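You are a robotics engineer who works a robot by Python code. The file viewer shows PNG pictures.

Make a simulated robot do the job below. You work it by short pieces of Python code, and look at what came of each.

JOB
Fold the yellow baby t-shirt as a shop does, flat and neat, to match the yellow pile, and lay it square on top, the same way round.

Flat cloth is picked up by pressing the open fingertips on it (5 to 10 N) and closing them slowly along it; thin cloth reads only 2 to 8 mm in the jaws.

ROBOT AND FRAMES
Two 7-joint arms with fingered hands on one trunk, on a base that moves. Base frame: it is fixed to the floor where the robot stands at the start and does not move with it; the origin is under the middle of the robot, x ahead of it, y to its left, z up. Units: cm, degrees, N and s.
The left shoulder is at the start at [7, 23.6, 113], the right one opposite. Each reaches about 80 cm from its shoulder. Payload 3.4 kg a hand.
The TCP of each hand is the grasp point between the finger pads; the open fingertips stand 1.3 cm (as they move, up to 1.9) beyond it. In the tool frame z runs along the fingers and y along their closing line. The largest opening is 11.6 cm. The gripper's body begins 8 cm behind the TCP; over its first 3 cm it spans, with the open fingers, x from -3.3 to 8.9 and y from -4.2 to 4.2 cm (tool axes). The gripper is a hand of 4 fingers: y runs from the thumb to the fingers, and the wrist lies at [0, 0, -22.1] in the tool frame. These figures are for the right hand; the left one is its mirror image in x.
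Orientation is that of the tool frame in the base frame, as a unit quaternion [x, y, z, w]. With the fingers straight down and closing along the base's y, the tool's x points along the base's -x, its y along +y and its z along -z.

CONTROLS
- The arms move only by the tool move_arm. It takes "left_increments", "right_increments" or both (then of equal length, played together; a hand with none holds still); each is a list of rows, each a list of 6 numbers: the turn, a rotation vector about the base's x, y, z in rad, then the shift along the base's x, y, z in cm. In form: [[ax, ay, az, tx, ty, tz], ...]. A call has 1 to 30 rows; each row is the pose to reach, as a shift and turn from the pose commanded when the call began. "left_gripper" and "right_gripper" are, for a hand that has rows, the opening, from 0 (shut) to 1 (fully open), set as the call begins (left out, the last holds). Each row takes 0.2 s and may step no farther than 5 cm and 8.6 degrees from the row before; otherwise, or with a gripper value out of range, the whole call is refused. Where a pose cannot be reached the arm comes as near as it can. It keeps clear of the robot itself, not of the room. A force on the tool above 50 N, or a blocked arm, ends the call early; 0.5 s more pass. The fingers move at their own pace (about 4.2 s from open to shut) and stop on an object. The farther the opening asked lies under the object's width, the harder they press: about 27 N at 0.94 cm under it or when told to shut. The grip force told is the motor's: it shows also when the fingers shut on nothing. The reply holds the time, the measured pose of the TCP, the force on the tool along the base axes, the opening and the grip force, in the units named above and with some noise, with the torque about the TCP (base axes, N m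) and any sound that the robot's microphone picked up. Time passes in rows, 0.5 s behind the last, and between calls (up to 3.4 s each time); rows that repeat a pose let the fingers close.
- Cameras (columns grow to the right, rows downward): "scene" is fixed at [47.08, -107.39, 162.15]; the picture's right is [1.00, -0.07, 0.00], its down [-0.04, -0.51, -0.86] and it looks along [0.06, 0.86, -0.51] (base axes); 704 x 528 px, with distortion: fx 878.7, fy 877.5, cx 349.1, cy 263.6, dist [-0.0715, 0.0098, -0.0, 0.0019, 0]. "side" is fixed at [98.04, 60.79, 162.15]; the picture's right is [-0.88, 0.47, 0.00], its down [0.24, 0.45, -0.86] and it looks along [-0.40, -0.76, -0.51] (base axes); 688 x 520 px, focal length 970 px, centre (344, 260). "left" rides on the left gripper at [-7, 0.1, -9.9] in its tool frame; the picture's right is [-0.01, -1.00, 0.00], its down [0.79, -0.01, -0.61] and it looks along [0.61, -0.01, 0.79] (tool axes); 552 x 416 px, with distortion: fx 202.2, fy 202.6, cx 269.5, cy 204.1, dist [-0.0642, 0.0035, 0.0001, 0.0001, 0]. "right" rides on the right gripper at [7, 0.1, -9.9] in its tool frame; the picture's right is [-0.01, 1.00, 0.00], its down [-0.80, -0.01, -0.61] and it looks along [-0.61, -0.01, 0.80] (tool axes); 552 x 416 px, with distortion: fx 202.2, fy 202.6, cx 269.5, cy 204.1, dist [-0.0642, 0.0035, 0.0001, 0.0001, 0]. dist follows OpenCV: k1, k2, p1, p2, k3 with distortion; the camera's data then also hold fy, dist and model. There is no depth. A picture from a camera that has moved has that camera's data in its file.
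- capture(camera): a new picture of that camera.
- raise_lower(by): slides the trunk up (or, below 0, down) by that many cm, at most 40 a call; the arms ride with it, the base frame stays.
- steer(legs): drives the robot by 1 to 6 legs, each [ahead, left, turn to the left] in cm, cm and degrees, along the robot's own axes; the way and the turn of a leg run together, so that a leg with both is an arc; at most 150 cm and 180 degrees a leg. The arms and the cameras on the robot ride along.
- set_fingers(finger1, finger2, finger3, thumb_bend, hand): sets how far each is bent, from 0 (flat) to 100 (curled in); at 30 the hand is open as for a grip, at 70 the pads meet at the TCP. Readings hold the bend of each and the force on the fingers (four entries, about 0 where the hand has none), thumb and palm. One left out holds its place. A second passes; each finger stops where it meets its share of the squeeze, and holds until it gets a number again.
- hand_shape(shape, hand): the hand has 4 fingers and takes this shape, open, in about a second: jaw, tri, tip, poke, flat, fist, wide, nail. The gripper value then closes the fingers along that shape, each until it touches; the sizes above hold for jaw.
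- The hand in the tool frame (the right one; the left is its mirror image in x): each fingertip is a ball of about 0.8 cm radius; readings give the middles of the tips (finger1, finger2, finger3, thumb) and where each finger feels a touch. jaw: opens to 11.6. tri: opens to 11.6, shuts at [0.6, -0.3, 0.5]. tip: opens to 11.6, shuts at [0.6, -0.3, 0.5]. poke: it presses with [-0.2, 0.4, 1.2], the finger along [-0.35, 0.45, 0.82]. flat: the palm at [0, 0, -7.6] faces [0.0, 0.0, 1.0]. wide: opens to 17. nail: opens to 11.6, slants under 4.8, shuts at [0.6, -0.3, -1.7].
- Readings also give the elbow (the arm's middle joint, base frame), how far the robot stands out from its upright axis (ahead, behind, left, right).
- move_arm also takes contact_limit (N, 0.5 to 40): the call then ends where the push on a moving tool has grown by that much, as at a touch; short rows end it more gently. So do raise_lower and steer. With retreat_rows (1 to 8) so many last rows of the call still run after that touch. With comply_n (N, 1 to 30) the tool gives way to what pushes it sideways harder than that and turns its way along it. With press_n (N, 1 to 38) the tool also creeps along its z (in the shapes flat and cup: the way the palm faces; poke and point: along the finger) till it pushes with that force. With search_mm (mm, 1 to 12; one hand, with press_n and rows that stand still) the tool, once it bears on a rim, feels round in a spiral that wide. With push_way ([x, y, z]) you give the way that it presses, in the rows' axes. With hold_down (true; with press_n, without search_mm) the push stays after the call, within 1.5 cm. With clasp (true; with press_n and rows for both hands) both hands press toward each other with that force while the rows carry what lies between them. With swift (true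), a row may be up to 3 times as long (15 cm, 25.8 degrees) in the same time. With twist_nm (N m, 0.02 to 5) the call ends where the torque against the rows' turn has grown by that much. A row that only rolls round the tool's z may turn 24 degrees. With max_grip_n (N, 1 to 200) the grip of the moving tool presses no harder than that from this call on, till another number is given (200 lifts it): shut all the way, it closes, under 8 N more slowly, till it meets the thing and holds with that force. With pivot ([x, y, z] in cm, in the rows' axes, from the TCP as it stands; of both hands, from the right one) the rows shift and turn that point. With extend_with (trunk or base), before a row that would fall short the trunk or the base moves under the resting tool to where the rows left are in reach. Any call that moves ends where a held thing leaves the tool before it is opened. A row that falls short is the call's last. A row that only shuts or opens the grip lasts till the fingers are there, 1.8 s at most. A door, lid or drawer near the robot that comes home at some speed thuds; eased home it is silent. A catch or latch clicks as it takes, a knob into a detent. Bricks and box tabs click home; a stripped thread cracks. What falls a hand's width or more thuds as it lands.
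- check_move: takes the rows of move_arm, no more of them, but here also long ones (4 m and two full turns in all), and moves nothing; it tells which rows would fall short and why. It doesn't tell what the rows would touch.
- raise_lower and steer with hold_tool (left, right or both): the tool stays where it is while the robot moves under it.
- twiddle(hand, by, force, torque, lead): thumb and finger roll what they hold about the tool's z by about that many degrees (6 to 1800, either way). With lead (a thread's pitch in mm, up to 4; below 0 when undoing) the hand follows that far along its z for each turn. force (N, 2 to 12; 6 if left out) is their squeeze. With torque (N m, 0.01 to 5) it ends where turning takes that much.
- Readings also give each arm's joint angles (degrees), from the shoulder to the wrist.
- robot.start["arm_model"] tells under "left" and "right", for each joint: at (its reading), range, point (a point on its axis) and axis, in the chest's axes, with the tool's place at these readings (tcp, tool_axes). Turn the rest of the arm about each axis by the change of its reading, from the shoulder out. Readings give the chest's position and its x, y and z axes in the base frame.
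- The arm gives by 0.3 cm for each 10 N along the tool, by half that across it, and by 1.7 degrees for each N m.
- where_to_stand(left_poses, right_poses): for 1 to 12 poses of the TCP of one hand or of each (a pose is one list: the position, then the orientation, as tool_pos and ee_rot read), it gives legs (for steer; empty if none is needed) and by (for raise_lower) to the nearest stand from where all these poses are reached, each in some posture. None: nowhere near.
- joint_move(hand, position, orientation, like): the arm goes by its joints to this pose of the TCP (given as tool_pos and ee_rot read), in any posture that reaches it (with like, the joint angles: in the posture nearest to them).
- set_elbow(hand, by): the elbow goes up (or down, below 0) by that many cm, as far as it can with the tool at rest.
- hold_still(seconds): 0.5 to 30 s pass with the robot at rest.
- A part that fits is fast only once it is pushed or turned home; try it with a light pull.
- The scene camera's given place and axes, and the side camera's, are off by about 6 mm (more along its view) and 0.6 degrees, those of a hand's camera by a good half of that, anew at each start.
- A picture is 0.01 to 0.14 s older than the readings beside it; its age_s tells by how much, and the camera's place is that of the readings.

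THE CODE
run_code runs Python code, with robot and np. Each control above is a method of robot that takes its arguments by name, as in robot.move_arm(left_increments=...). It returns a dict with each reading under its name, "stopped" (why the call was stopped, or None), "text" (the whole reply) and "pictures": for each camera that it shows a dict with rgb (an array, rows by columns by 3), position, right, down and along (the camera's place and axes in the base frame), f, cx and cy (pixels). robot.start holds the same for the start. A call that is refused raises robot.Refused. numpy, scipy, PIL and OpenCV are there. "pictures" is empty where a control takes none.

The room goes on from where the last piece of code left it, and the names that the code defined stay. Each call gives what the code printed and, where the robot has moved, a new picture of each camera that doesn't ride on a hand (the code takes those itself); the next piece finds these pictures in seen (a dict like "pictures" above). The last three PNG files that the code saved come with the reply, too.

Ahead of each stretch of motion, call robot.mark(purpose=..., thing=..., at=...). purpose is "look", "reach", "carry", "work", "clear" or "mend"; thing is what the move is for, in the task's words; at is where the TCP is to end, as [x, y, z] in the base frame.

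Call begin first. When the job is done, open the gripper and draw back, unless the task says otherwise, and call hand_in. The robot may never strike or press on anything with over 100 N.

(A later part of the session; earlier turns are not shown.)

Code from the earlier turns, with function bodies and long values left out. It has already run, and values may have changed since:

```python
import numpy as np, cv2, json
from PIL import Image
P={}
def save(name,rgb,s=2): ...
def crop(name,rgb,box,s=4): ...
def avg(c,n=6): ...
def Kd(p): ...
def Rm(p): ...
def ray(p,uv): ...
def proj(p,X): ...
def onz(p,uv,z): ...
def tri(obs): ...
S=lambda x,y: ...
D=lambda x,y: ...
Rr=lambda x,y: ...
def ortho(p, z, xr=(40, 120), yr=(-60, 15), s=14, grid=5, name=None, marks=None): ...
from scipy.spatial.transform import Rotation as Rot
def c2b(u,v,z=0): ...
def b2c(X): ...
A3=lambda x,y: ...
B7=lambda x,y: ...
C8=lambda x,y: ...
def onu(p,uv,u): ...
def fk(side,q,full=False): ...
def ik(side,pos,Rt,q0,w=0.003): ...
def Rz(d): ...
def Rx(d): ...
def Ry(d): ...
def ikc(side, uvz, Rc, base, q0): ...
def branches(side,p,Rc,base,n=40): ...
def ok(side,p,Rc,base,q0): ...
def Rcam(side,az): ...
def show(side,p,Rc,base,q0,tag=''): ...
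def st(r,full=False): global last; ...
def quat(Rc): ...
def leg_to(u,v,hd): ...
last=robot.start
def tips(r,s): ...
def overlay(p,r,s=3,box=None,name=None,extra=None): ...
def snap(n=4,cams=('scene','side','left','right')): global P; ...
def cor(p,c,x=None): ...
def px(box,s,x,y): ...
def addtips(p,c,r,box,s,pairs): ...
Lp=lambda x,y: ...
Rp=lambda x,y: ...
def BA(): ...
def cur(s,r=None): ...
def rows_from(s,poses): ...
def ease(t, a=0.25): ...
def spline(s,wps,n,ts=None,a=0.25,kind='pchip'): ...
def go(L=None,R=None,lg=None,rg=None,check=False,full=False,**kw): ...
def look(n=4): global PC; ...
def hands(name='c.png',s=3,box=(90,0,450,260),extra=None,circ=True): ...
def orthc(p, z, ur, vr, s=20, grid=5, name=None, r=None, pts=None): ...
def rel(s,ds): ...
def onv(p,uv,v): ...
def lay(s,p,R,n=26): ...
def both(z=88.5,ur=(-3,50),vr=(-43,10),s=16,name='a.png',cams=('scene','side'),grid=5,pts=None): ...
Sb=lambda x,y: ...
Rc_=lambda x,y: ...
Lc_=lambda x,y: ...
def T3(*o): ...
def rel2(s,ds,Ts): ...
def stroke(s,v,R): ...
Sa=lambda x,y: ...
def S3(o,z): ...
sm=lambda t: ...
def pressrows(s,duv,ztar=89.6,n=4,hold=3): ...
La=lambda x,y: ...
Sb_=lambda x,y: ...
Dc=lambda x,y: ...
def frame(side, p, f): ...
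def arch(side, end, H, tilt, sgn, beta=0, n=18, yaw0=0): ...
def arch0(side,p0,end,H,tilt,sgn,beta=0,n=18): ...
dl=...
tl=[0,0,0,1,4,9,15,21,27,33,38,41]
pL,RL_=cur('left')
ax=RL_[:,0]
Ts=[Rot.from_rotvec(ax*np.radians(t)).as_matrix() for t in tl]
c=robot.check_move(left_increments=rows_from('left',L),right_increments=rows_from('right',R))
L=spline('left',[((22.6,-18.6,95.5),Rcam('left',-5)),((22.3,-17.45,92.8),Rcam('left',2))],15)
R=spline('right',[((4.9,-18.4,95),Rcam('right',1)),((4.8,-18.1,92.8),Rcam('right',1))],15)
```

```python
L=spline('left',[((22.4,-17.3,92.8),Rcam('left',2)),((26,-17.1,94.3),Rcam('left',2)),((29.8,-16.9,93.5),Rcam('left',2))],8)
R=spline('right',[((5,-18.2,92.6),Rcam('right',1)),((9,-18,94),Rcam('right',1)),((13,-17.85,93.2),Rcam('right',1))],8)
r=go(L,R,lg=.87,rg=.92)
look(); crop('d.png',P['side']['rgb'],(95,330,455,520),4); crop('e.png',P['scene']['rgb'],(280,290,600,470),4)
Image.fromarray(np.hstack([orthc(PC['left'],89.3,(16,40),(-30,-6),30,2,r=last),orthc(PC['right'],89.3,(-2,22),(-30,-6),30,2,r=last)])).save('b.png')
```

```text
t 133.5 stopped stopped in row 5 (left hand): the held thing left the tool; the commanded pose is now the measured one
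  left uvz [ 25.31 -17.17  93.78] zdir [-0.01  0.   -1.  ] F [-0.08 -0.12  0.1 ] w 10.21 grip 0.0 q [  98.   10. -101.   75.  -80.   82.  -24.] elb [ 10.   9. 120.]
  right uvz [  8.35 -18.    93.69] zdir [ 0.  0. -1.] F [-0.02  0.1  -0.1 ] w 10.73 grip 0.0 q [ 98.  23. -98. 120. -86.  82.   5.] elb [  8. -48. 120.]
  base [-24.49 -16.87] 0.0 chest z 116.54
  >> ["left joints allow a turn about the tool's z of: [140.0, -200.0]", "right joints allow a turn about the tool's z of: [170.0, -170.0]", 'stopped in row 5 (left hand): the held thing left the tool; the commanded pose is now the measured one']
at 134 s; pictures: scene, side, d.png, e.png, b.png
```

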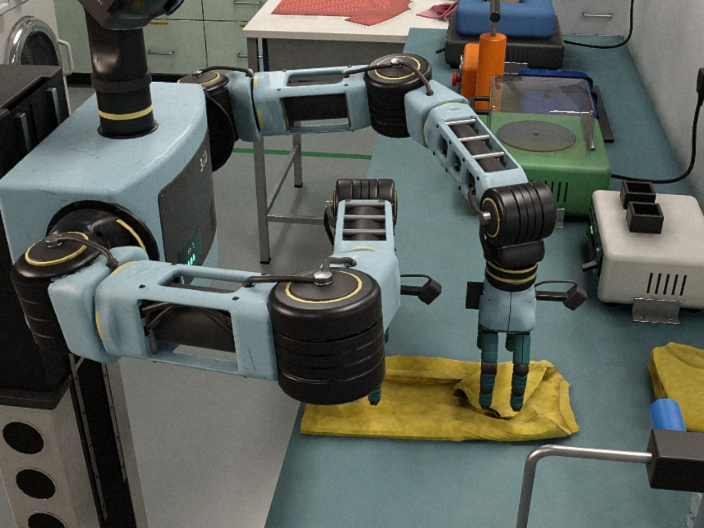

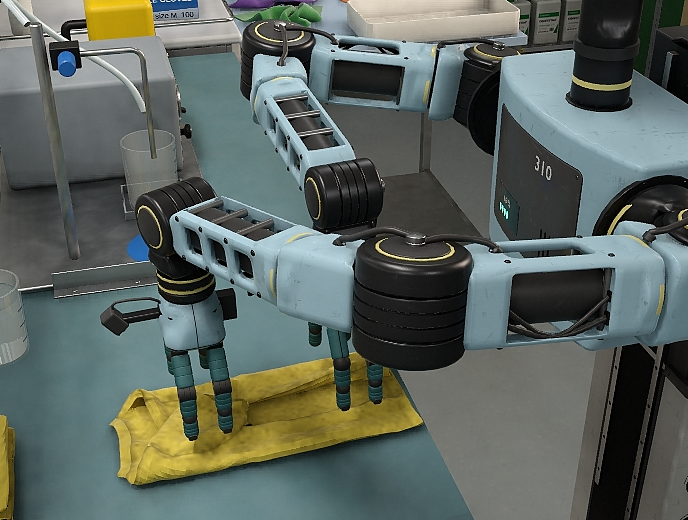

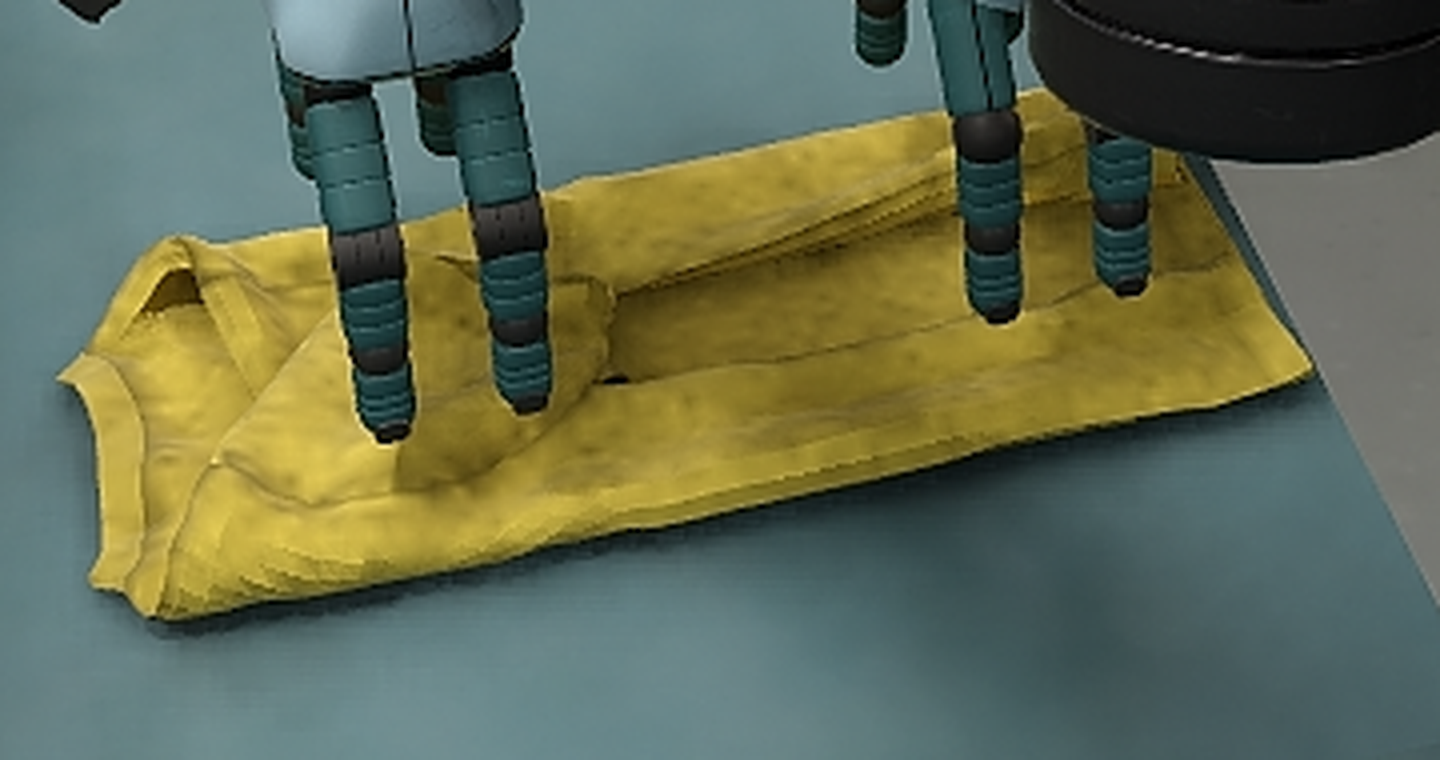

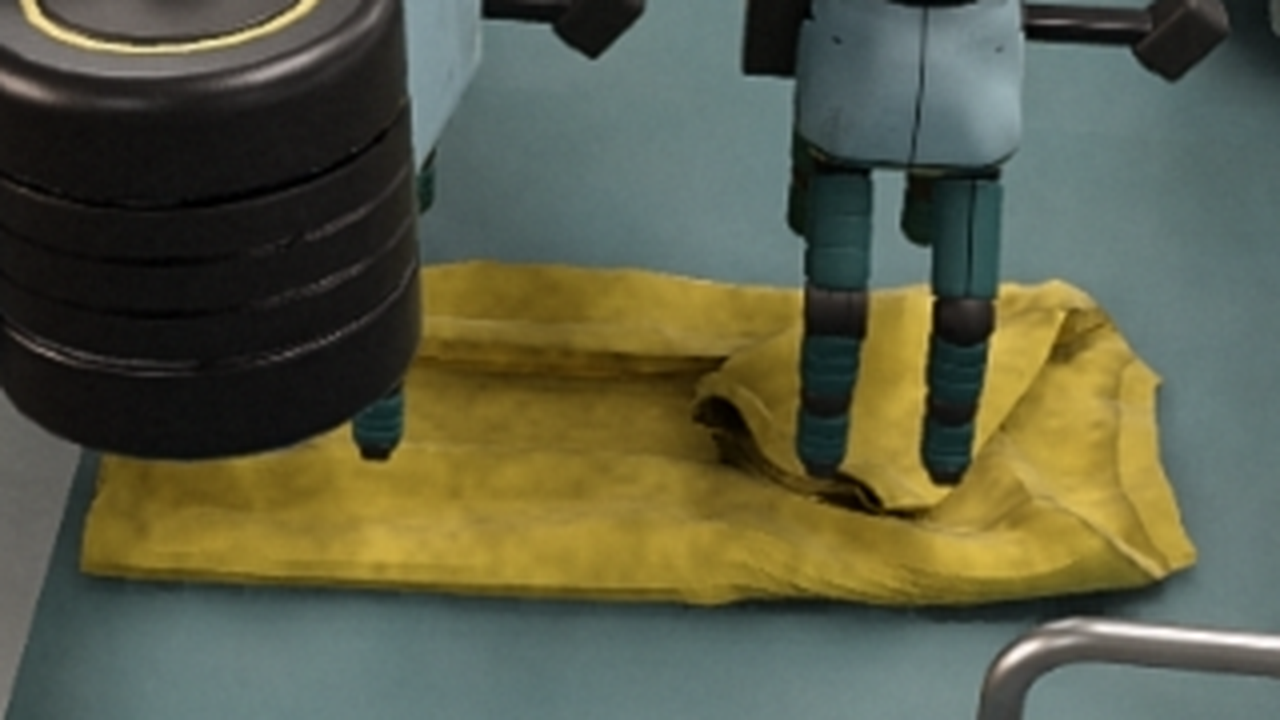

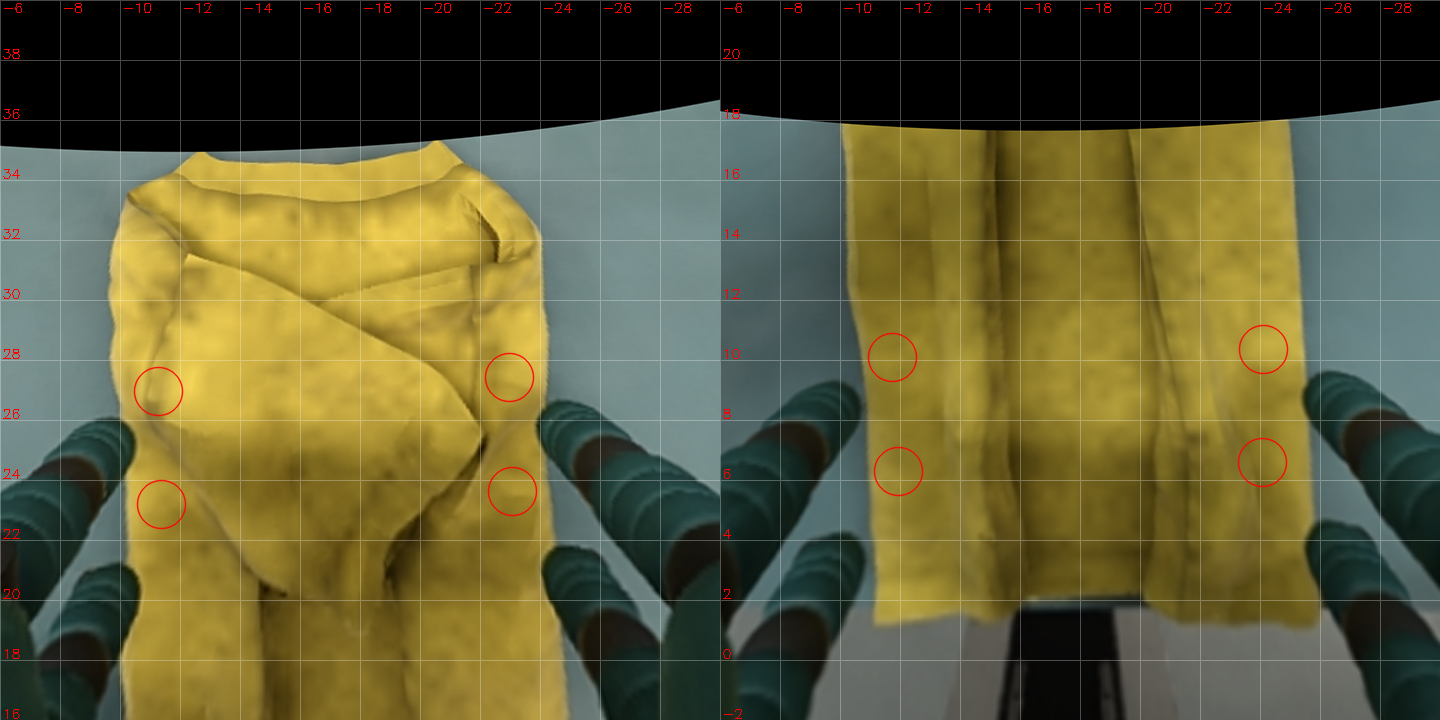

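```python
L=spline('left',[((28.5,-16.95,93.6),Rcam('left',1)),((29.6,-16.9,92.4),Rcam('left',1)),((29.6,-16.9,90.0),Rcam('left',1))],9)
R=spline('right',[((12,-17.8,93.4),Rcam('right',1)),((13.1,-17.75,92.2),Rcam('right',1)),((13.1,-17.75,89.9),Rcam('right',1))],9)
r=go(L,R)
r=go(rel('left',[(0,0,0)]*3),rel('right',[(0,0,0)]*3),press_n=11)
look(); crop('d.png',P['side']['rgb'],(95,330,455,520),4); crop('e.png',P['scene']['rgb'],(280,290,600,470),4)
```

```text
t 136.0 stopped None
  left uvz [ 29.66 -16.88  89.97] zdir [-0. -0. -1.] F [0.49 0.11 0.9 ] w 10.19 grip 0.0 q [  92.    4. -103.   60.  -82.   80.  -34.] elb [ 10.   6. 117.]
  right uvz [ 13.15 -17.69  89.88] zdir [ 0.  0. -1.] F [0.1  0.02 1.  ] w 10.73 grip 0.1 q [  94.   21. -101.  109.  -90.   80.   -3.] elb [  9. -47. 118.]
  base [-24.49 -16.87] 0.0 chest z 116.54
  >> ["left joints allow a turn about the tool's z of: [130.0, -210.0]", "right joints allow a turn about the tool's z of: [170.0, -160.0]"]
t 137.3 stopped None
  left uvz [ 29.61 -16.93  89.52] zdir [ 0. -0. -1.] F [1.12 0.04 9.7 ] w 10.03 grip 0.1 q [  92.    4. -103.   60.  -82.   80.  -34.] elb [ 10.   6. 117.]
  right uvz [ 13.06 -17.73  89.48] zdir [ 0. -0. -1.] F [ 1.3  -0.33  9.6 ] w 10.76 grip 0.0 q [  93.   21. -102.  109.  -91.   79.   -3.] elb [  9. -47. 118.]
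  base [-24.49 -16.87] 0.0 chest z 116.56
  >> ["left joints allow a turn about the tool's z of: [130.0, -210.0]", "right joints allow a turn about the tool's z of: [170.0, -160.0]"]
at 137 s; pictures: scene, side, d.png, e.png
```

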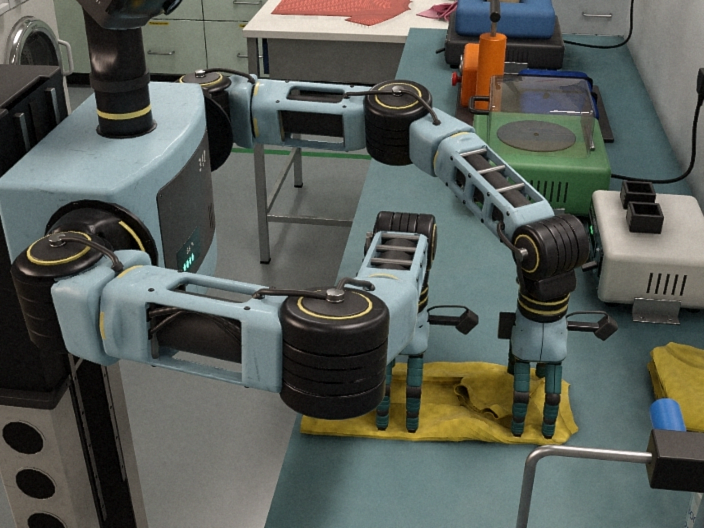

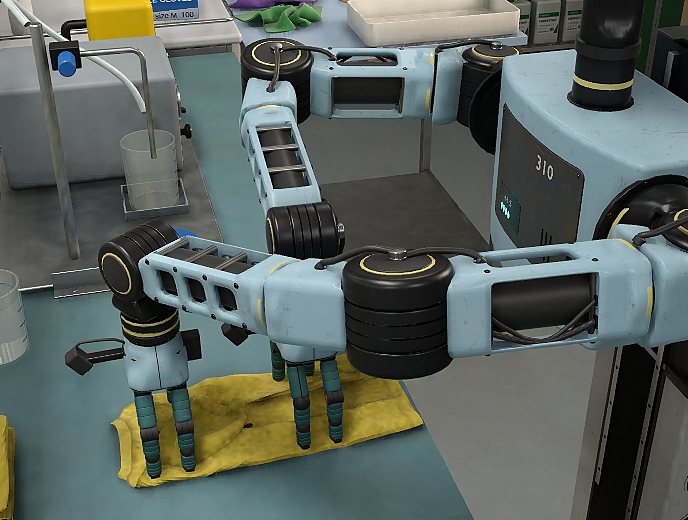

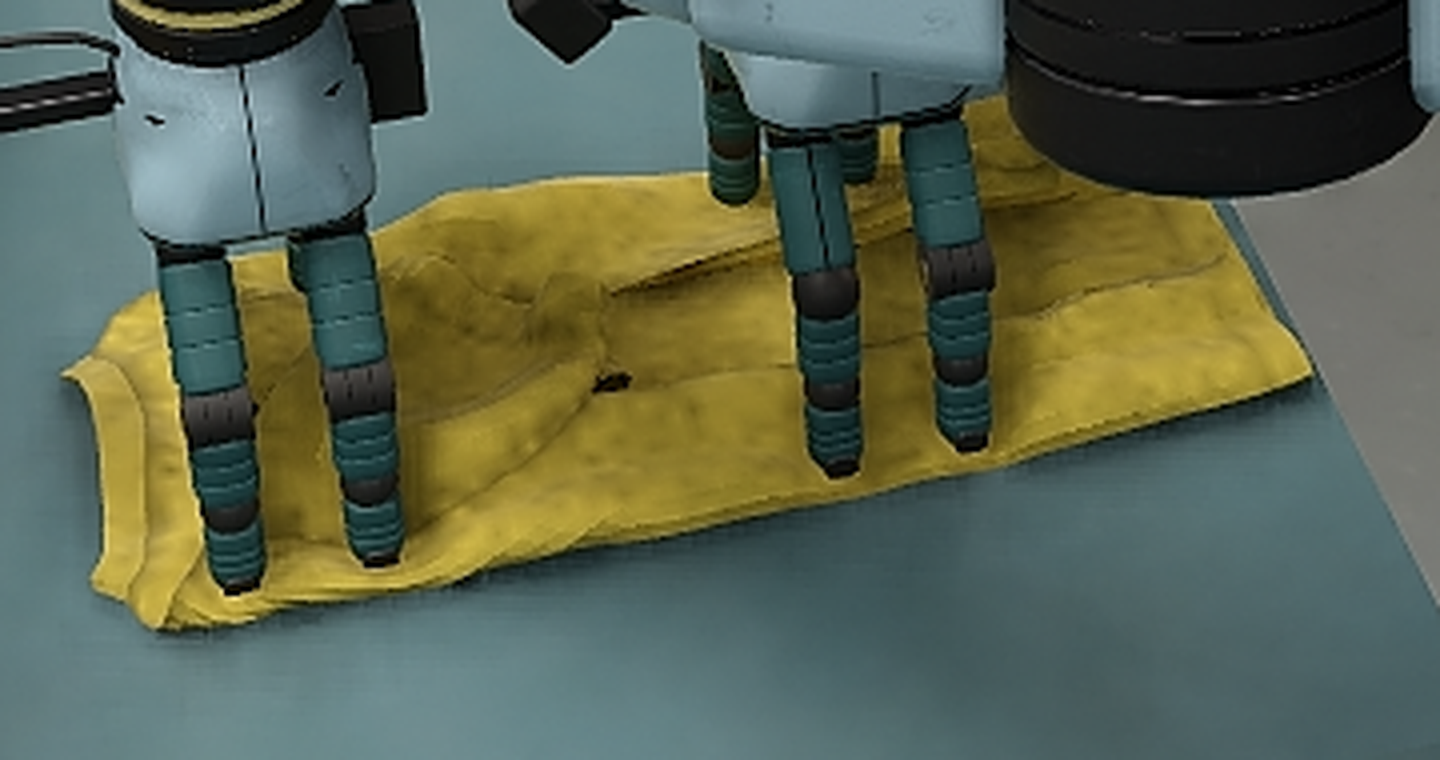

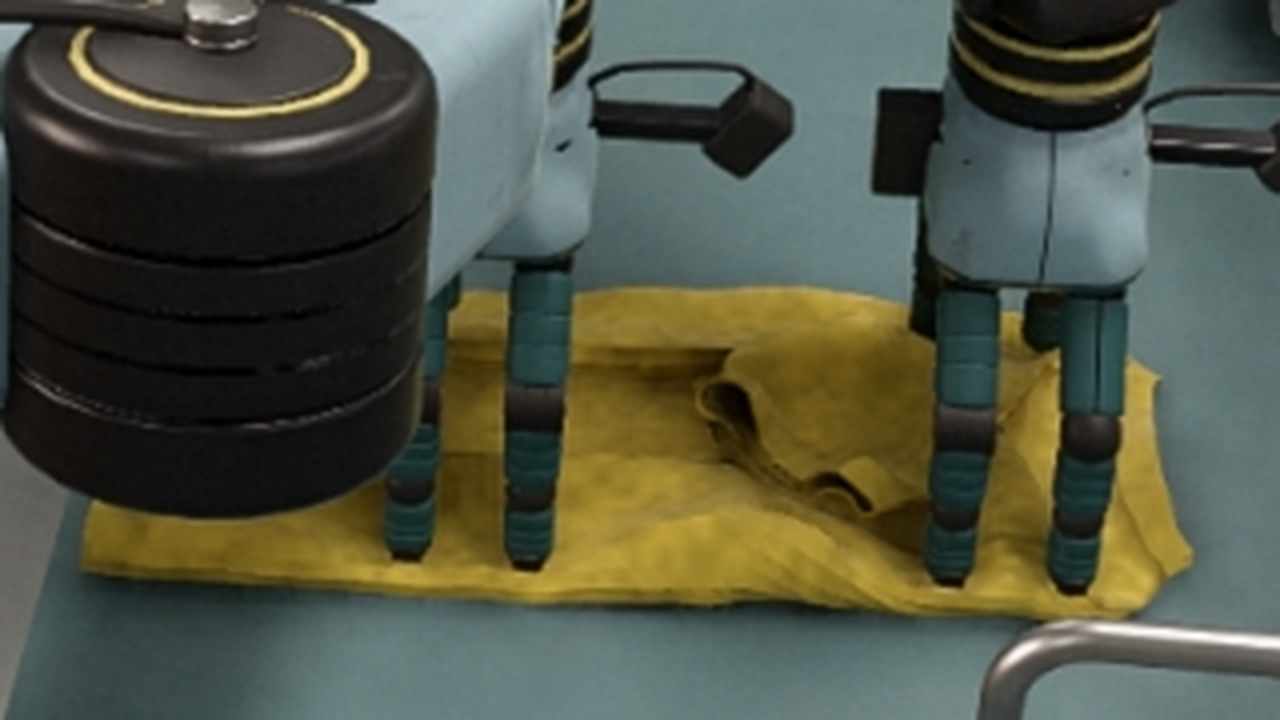

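```python
def Rhem(side,tilt,yaw,roll=0):
    sg=1 if side=='left' else -1
    return Rz(-sg*yaw)@Rx(-sg*roll)@Ry(-tilt)@Rcam(side,90*sg)
print(Rhem('left',42,8,5).round(2),Rhem('right',42,8,5).round(2),sep='\n')
print(last['stands out'] if 'stands out' in last else [k for k in last if 'stand' in k])
for bu in (-34,-36,-38):
    B=(bu,-17.7,0,116.5); print('base',bu)
    ql=[95,40,-100,120,-90,60,50]; qr=[95,40,-100,120,-90,60,-50]
    for (u,z,t,y,ro) in [(-.8,88.6,42,9,4),(2,97,40,9,4),(15,104,30,6,7),(30.5,92.5,20,2,10),(30.5,92.5,10,2,10),(34,94,25,2,10)]:
        ql=show('left',(u,-13.8,z),Rhem('left',t,y,ro),B,ql); 
    qr=show('right',(-.8,-22.7,88.6),Rhem('right',42,9,4),B,qr)
```

```text
[[-0.14 -0.74  0.65]
 [-0.99  0.05 -0.16]
 [ 0.09 -0.67 -0.74]]
[[ 0.14 -0.74  0.65]
 [-0.99 -0.05  0.16]
 [-0.09 -0.67 -0.74]]
[64.0, 26.0, 30.0, 37.0]
base -34
 left [ -0.8 -13.8  88.6] [  79.   28. -113.  143. -159.   95.  114.] err 0.52 elbow [ -2.  16. 111.]
 left [  2.  -13.8  97. ] [  93.   31.  -98.  143. -132.   91.  107.] err 1.06 elbow [ -2.  18. 118.]
 left [ 15.  -13.8 104. ] [  96.   34.  -84.  115. -109.   82.   77.] err 0.0 elbow [ -3.  19. 119.]
 left [ 30.5 -13.8  92.5] [  83.   14.  -85.   60. -104.   68.   47.] err 0.0 elbow [ -0.  10. 114.]
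 left [ 30.5 -13.8  92.5] [ 84.   3. -82.  38. -97.  77.  33.] err 0.0 elbow [  0.   5. 114.]
 left [ 34.  -13.8  94. ] [  84.   10.  -84.   51. -107.   65.   43.] err 0.0 elbow [  0.   8. 114.]
 right [ -0.8 -22.7  88.6] [  71.   32. -108.  143. -163.   96.  107.] err 1.39 elbow [ -4. -53. 108.]
base -36
 left [ -0.8 -13.8  88.6] [  78.   31. -110.  142. -159.   92.  109.] err 0.0 elbow [ -5.  18. 110.]
 left [  2.  -13.8  97. ] [  87.   35.  -94.  143. -136.   92.  100.] err 0.0 elbow [ -5.  19. 115.]
 left [ 15.  -13.8 104. ] [  91.   32.  -79.  110. -112.   85.   73.] err 0.0 elbow [ -5.  18. 117.]
 left [ 30.5 -13.8  92.5] [  81.    9.  -80.   49. -107.   70.   40.] err 0.01 elbow [ -2.   7. 113.]
 left [ 30.5 -13.8  92.5] [  85.  -10.  -74.   12. -101.   76.   19.] err 0.28 elbow [ -3.  -1. 115.]
 left [ 34.  -13.8  94. ] [  82.    3.  -77.   38. -110.   65.   35.] err 0.0 elbow [ -2.   5. 114.]
 right [ -0.8 -22.7  88.6] [  70.   37. -105.  143. -163.   92.  102.] err 0.35 elbow [ -7. -55. 108.]
base -38
 left [ -0.8 -13.8  88.6] [  78.   33. -109.  139. -157.   88.  106.] err 0.0 elbow [ -7.  19. 111.]
 left [  2.  -13.8  97. ] [  87.   36.  -94.  139. -136.   88.   97.] err 0.0 elbow [ -7.  20. 115.]
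 left [ 15.  -13.8 104. ] [  91.   31.  -80.  105. -111.   83.   70.] err 0.0 elbow [ -6.  18. 118.]
 left [ 30.5 -13.8  92.5] [  82.    2.  -79.   35. -106.   68.   33.] err 0.01 elbow [ -4.   4. 113.]
 left [ 30.5 -13.8  92.5] [  86.  -10.  -75.   11. -100.   74.   19.] err 1.85 elbow [ -5.  -1. 115.]
 left [ 34.  -13.8  94. ] [  86.  -10.  -77.   11. -104.   61.   21.] err 0.31 elbow [ -5.  -2. 115.]
 right [ -0.8 -22.7  88.6] [  66.   39. -100.  141. -163.   90.   97.] err 0.01 elbow [-10. -56. 107.]
at 137 s; pictures: none, as the robot has not moved
```

```python
pL,RL0=cur('left'); pR,RR0=cur('right')
robot.mark(purpose='work',thing='yellow baby t-shirt, slide the hem to the counter edge',at=list(c2b(9.9,-17.7,89.6)))
dl=[(0,0,1.2),(0,0,3),(0,.4,4.6),(-.2,1.3,5.8),(-.5,2.6,6.6),(-.9,4,7),(-1.4,5.4,7.2),(-2,6.7,7.2),(-2.7,7.8,7.2),(-3.4,8.7,7.2),(-4.1,9.4,7.2),(-4.7,9.8,7.2),(-5,10,7.2)]
al=[0,0,2,7,14,21,28,35,42,49,56,62,66]
dr=[(0,0,.1),(0,0,.15),(-.3,0,.15),(-1.0,0,.15),(-1.8,0,.15),(-2.6,0,.15),(-3.1,0,.15),(-3.2,0,.3),(-3.2,0,1.4),(-3.2,0,3.2),(-3.1,-.6,5),(-2.9,-1.6,6.2),(-2.8,-2.2,6.6)]
ar=[0,0,0,0,0,0,0,0,0,-2,-8,-15,-20]
L=rel2('left',dl,[Rz(a) for a in al]); R=rel2('right',dr,[Rz(a) for a in ar])
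c=robot.check_move(left_increments=rows_from('left',L),right_increments=rows_from('right',R)); print(c['text'])
print(np.array(rows_from('right',R))[:4].round(2))
```

```text
every row is in reach
left fingertips at the last pose, as now bent (base frame): [[70.4, -7.1, 96.0], [68.2, -10.2, 95.9], [77.8, -17.0, 95.9], [80.0, -13.9, 96.0]]
right fingertips at the last pose, as now bent (base frame): [[55.7, -28.0, 95.4], [52.4, -26.0, 95.3], [58.9, -15.4, 95.3], [62.2, -17.4, 95.3]]
[[ 0.    0.    0.    0.    0.    0.1 ]
 [ 0.    0.    0.    0.    0.    0.15]
 [ 0.    0.    0.   -0.29  0.06  0.15]
 [ 0.    0.    0.   -0.98  0.22  0.15]]
at 137 s; pictures: scene, side
```

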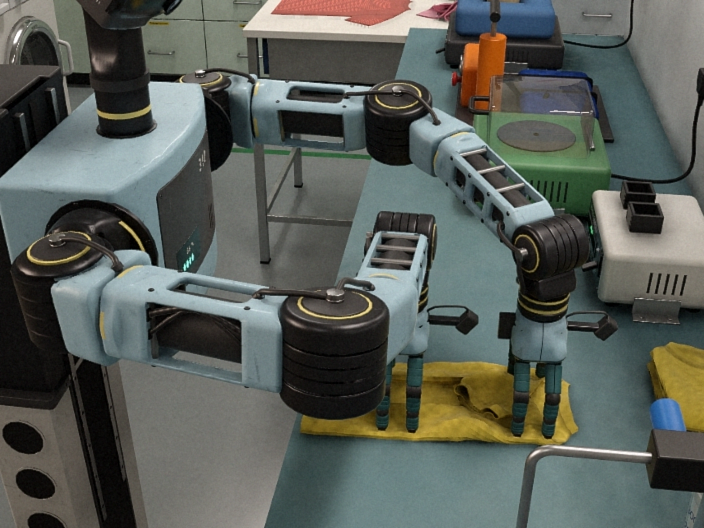

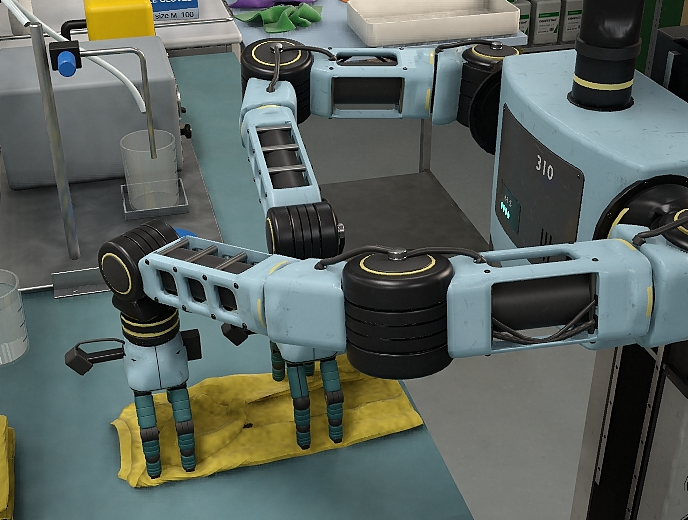

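```python
dr=[(0,0,0),(0,0,-.05),(-.3,0,-.08),(-1.0,0,-.08),(-1.8,0,-.08),(-2.6,0,-.08),(-3.1,0,-.08),(-3.2,0,.2),(-3.2,0,1.4),(-3.2,0,3.2),(-3.1,-.6,5),(-2.9,-1.6,6.2),(-2.8,-2.2,6.6)]
R=rel2('right',dr,[Rz(a) for a in ar])
r=go(L,R)
look(); both(88.6, (-5,37), (-30,-4), 20, grid=2); crop('d.png',P['side']['rgb'],(95,330,455,520),4); crop('e.png',P['scene']['rgb'],(260,290,600,470),4)
```

```text
t 140.5 stopped None
  left uvz [24.68 -6.84 96.42] zdir [ 0. -0. -1.] F [ 0.63 -0.07 -0.2 ] w 10.06 grip 0.2 q [ 105.   29. -105.   92.  -78.   82.   37.] elb [  7.  18. 122.]
  right uvz [ 10.3  -19.91  95.77] zdir [ 0.  0. -1.] F [ 0.69 -0.36  0.5 ] w 10.55 grip 0.1 q [ 99.  27. -95. 119. -84.  85.  20.] elb [  8. -50. 120.]
  base [-24.49 -16.86] 0.0 chest z 116.45
  >> ["left joints allow a turn about the tool's z of: [210.0, -140.0]", "right joints allow a turn about the tool's z of: [150.0, -190.0]"]
at 140 s; pictures: scene, side, a.png, d.png, e.png
```

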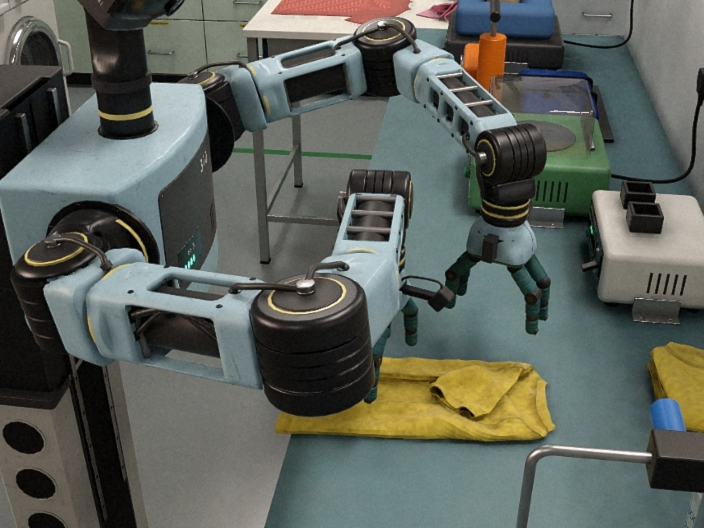

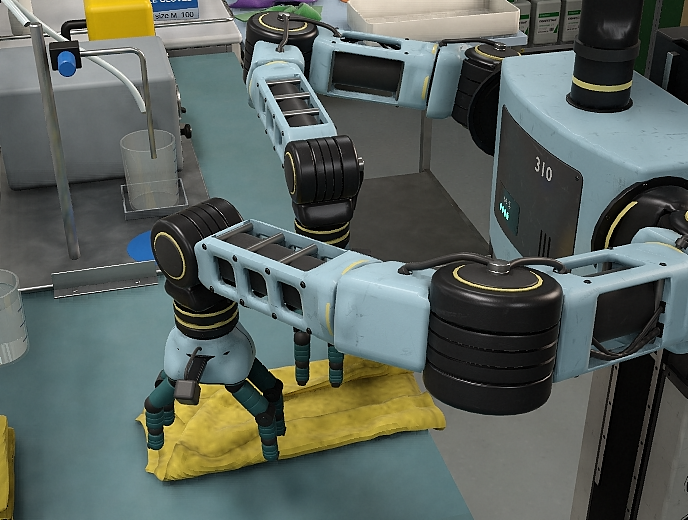

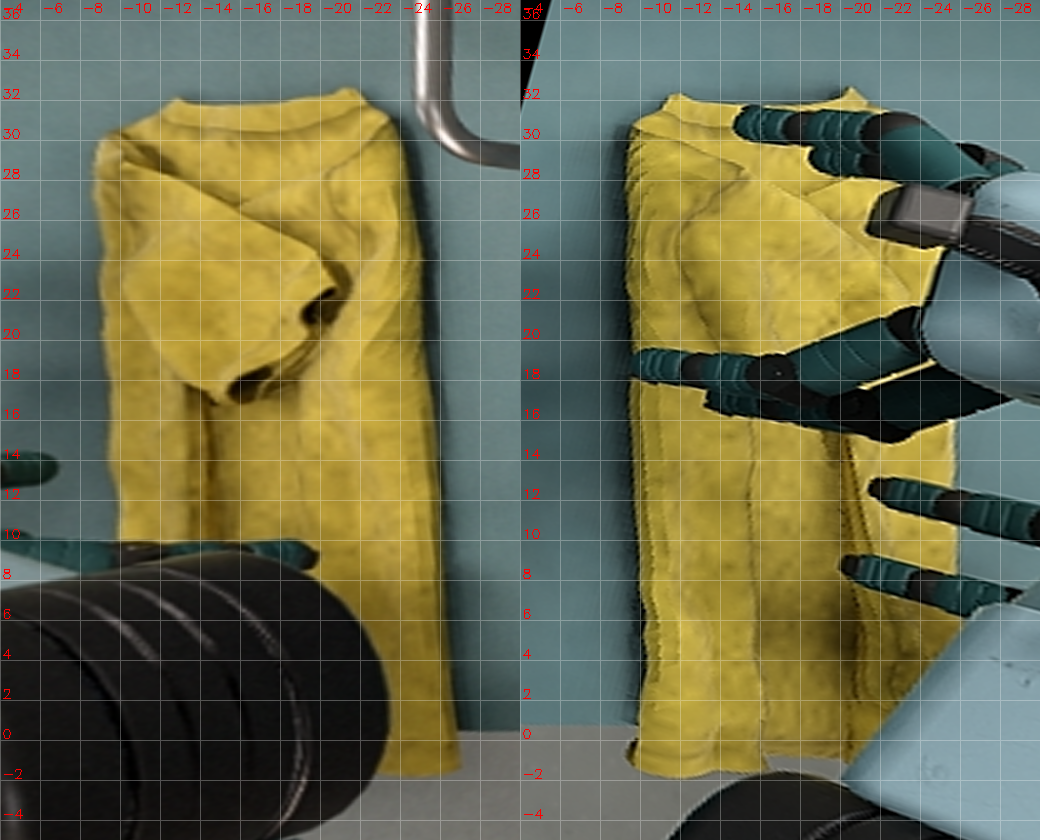

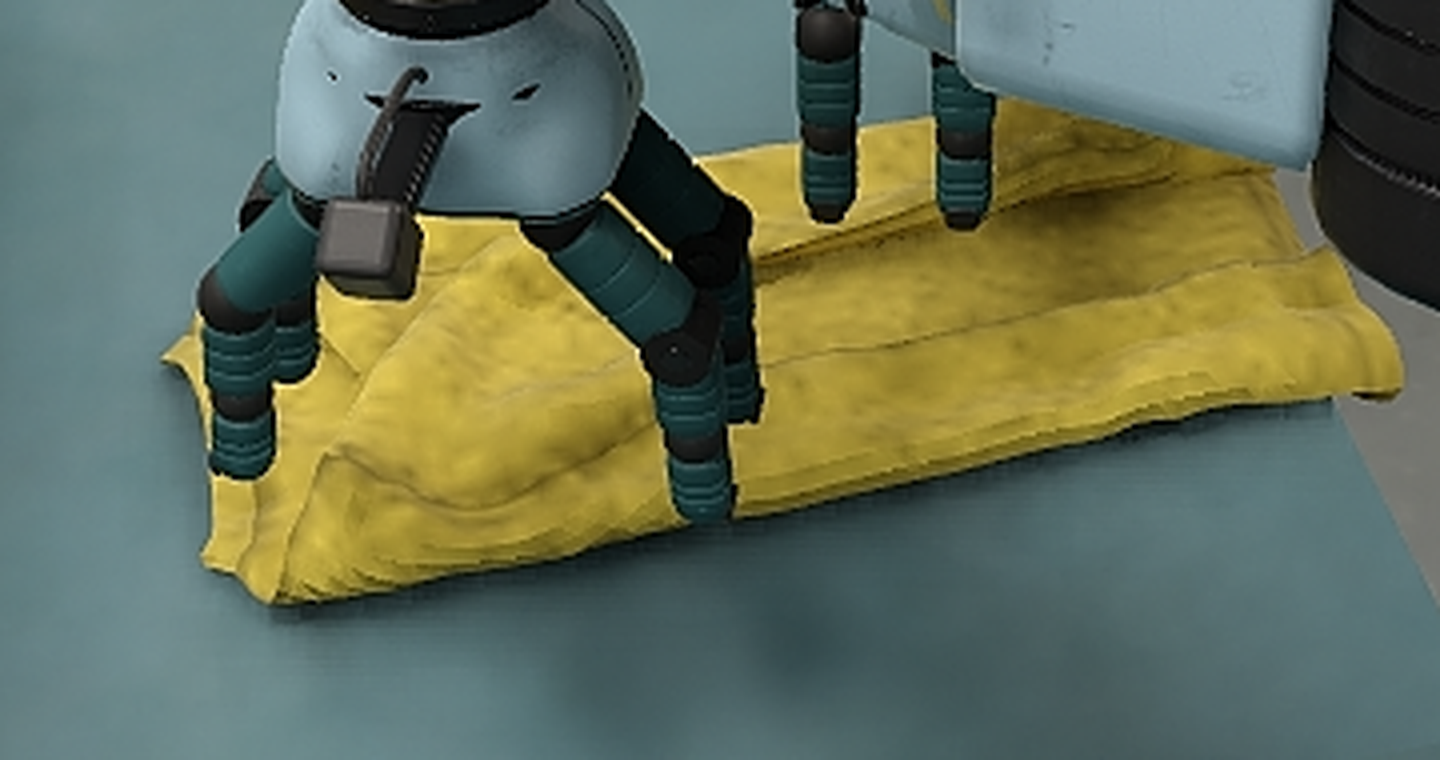

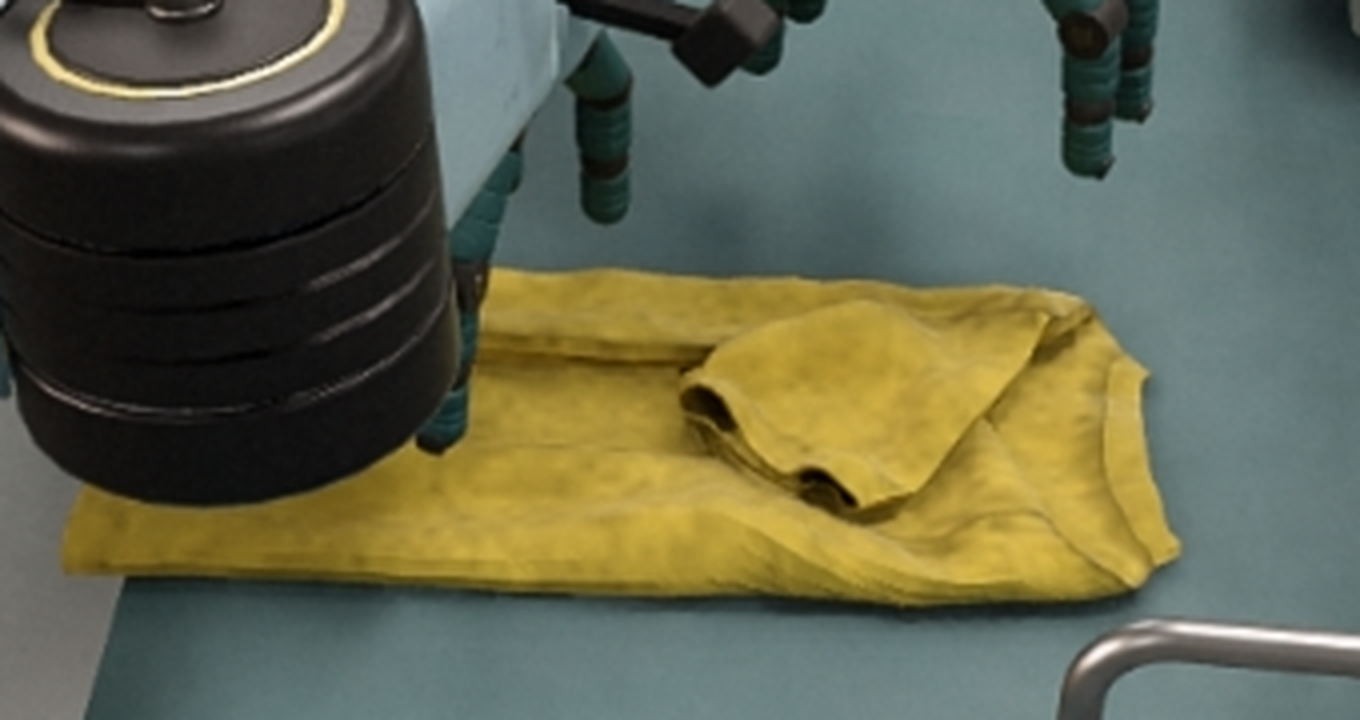

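```python
robot.mark(purpose='reach',thing='yellow baby t-shirt, hem',at=list(c2b(-0.5,-22.8,88.7)))
r=st(robot.steer(legs=[leg_to(-40,-18.0,0)]))
HL=Rhem('left',42,8,4); HR=Rhem('right',42,8,4)
L=spline('left',[((2.5,-11,95),Rhem('left',22,8,4)),((-3.0,-13.5,92.0),HL)],14)
pR,_=cur('right')
R=spline('right',[((-5,-23.5,95),Rz(35)@Rhem('right',15,8,4)),((-3.0,-23.5,92.0),HR)],14)
c=robot.check_move(left_increments=rows_from('left',L),right_increments=rows_from('right',R)); print(c['text'])
for rows in (rows_from('left',L),rows_from('right',R)):
    a=np.array([[0]*6]+rows); print(np.round([np.degrees((Rot.from_rotvec(a[i+1,:3])*Rot.from_rotvec(a[i,:3]).inv()).magnitude()) for i in range(len(a)-1)],1))
```

```text
t 142.3 stopped None
  left uvz [ 9.15 -7.96 96.48] zdir [ 0. -0. -1.] F [ 0.98  0.22 -0.6 ] w 10.06 grip 0.1 q [ 105.   29. -105.   92.  -78.   82.   37.] elb [ -9.  17. 122.]
  right uvz [ -5.15 -21.    95.85] zdir [ 0.  0. -1.] F [0.59 0.13 0.4 ] w 10.55 grip 0.2 q [ 99.  27. -95. 119. -83.  85.  20.] elb [ -8. -51. 120.]
  base [-39.87 -17.57] 0.0 chest z 116.45
right hand would fall short: row 10, 11, 12, 13, 14 (row 10: joint 4 at its end (1 is at the shoulder); short by 0.4 cm and 6.0 degrees; the last pose is in reach with the trunk moved by 5.0 cm; with extend_with the robot looks for a place from which the rows are in reach)
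left fingertips at the last pose, as now bent (base frame): [[42.5, -9.7, 87.6], [41.3, -13.3, 87.8], [49.7, -15.8, 95.6], [51.0, -12.2, 95.3]]
right fingertips at the last pose, as now bent (base frame): [[39.3, -23.6, 87.5], [39.6, -19.8, 87.7], [48.6, -21.1, 95.8], [48.3, -24.9, 95.6]]
[0.7 2.1 3.5 4.8 4.9 4.9 4.9 4.1 4.  4.  3.9 2.9 1.7 0.6]
[1.  3.1 5.2 7.  7.3 7.3 7.3 7.5 7.5 7.5 7.2 5.4 3.2 1.1]
at 142 s; pictures: scene, side
```

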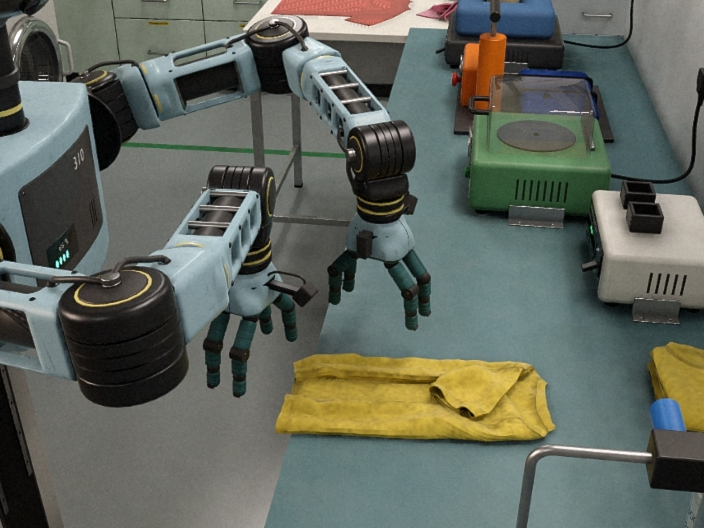

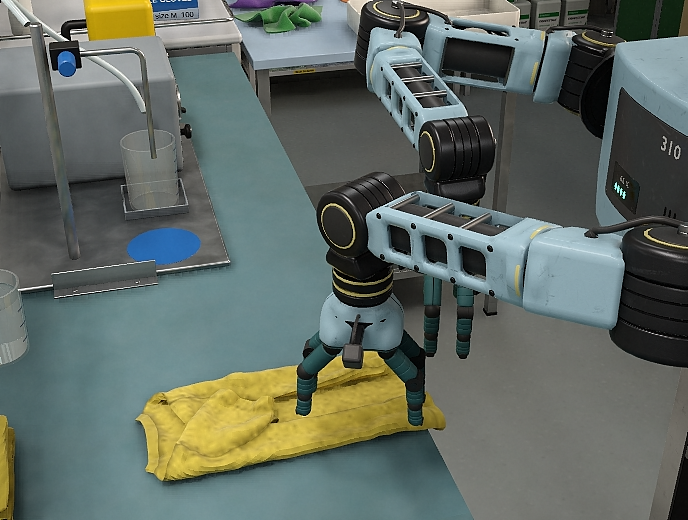

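```python
look(); both(88.4, (-5,37), (-30,-4), 22, grid=2); crop('e.png',P['scene']['rgb'],(260,330,600,460),4)
HL=Rhem('left',40,9,5); HR=Rhem('right',40,5,3)
L=spline('left',[((3,-11,95),Rhem('left',22,8,4)),((-1.8,-13.8,91.0),HL)],14)
R=spline('right',[((-3.8,-22.5,94.5),Rz(35)@Rhem('right',15,5,3)),((-1.8,-23.0,91.0),HR)],14)
L2=L+[(np.array([-.5,-14.2,88.8]),HL)];R2=R+[(np.array([-.5,-22.8,88.8]),HR)]
c=robot.check_move(left_increments=rows_from('left',L2),right_increments=rows_from('right',R2)); print(c['text'])
B=(-39.87,-17.57,0,116.45)
show('right',(-1.8,-23,91),HR,B,[70,37,-105,140,-160,92,100]);show('right',(-.5,-22.8,88.8),HR,B,[70,37,-105,140,-160,92,100]);
print(robot.start['arm_model']['right'].keys() if isinstance(robot.start['arm_model']['right'],dict) else '')
print([ (k,v['range']) for k,v in robot.start['arm_model']['right'].items() if isinstance(v,dict) and 'range' in v] or robot.start['arm_model']['right'])
```

```text
every row is in reach
left fingertips at the last pose, as now bent (base frame): [[44.7, -10.8, 84.5], [43.4, -14.4, 84.8], [52.0, -17.1, 92.3], [53.4, -13.6, 91.9]]
right fingertips at the last pose, as now bent (base frame): [[41.6, -23.3, 84.4], [42.1, -19.5, 84.6], [51.4, -21.2, 92.4], [50.9, -24.9, 92.3]]
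 right [ -1.8 -23.   91. ] [  73.   37.  -98.  141. -152.   94.  100.] err 0.0 elbow [-11. -55. 109.]
 right [ -0.5 -22.8  88.8] [  72.   36. -100.  137. -155.   90.  100.] err 0.0 elbow [-11. -55. 109.]
dict_keys(['at', 'range', 'point', 'axis', 'slides', 'tcp', 'tool_axes'])
{'at': [0.14, 134.16, 24.52, 100.28, -41.45, 99.86, 114.78], 'range': [[-66.0, 170.0], [-23.0, 147.0], [-147.0, 147.0], [2.0, 144.0], [-164.0, 164.0], [-115.0, 115.0], [-172.0, 172.0]], 'point': [[6.74, -16.76, 0.05], [6.74, -23.45, 0.06], [6.71, -29.33, 5.78], [9.25, -42.22, 20.0], [18.39, -40.08, 23.8], [36.85, -31.56, 27.35], [36.86, -31.58, 21.85]], 'axis': [[0.0, -1.0, 0.0014], [-1.0, 0.0, -0.0048], [-0.0033, -0.7164, 0.6977], [-0.418, 0.6348, 0.6498], [0.8944, 0.4127, 0.1722], [-0.4185, 0.9082, -0.0029], [0.0021, -0.0023, -1.0]], 'slides': [False, False, False, False, False, False, False], 'tcp': [36.9, -31.61, 5.21], 'tool_axes': [[-1.0, 0.0007, -0.0021], [0.0007, 1.0, -0.0023], [0.0021, -0.0023, -1.0]]}
at 142 s; pictures: scene, side, a.png, e.png
```

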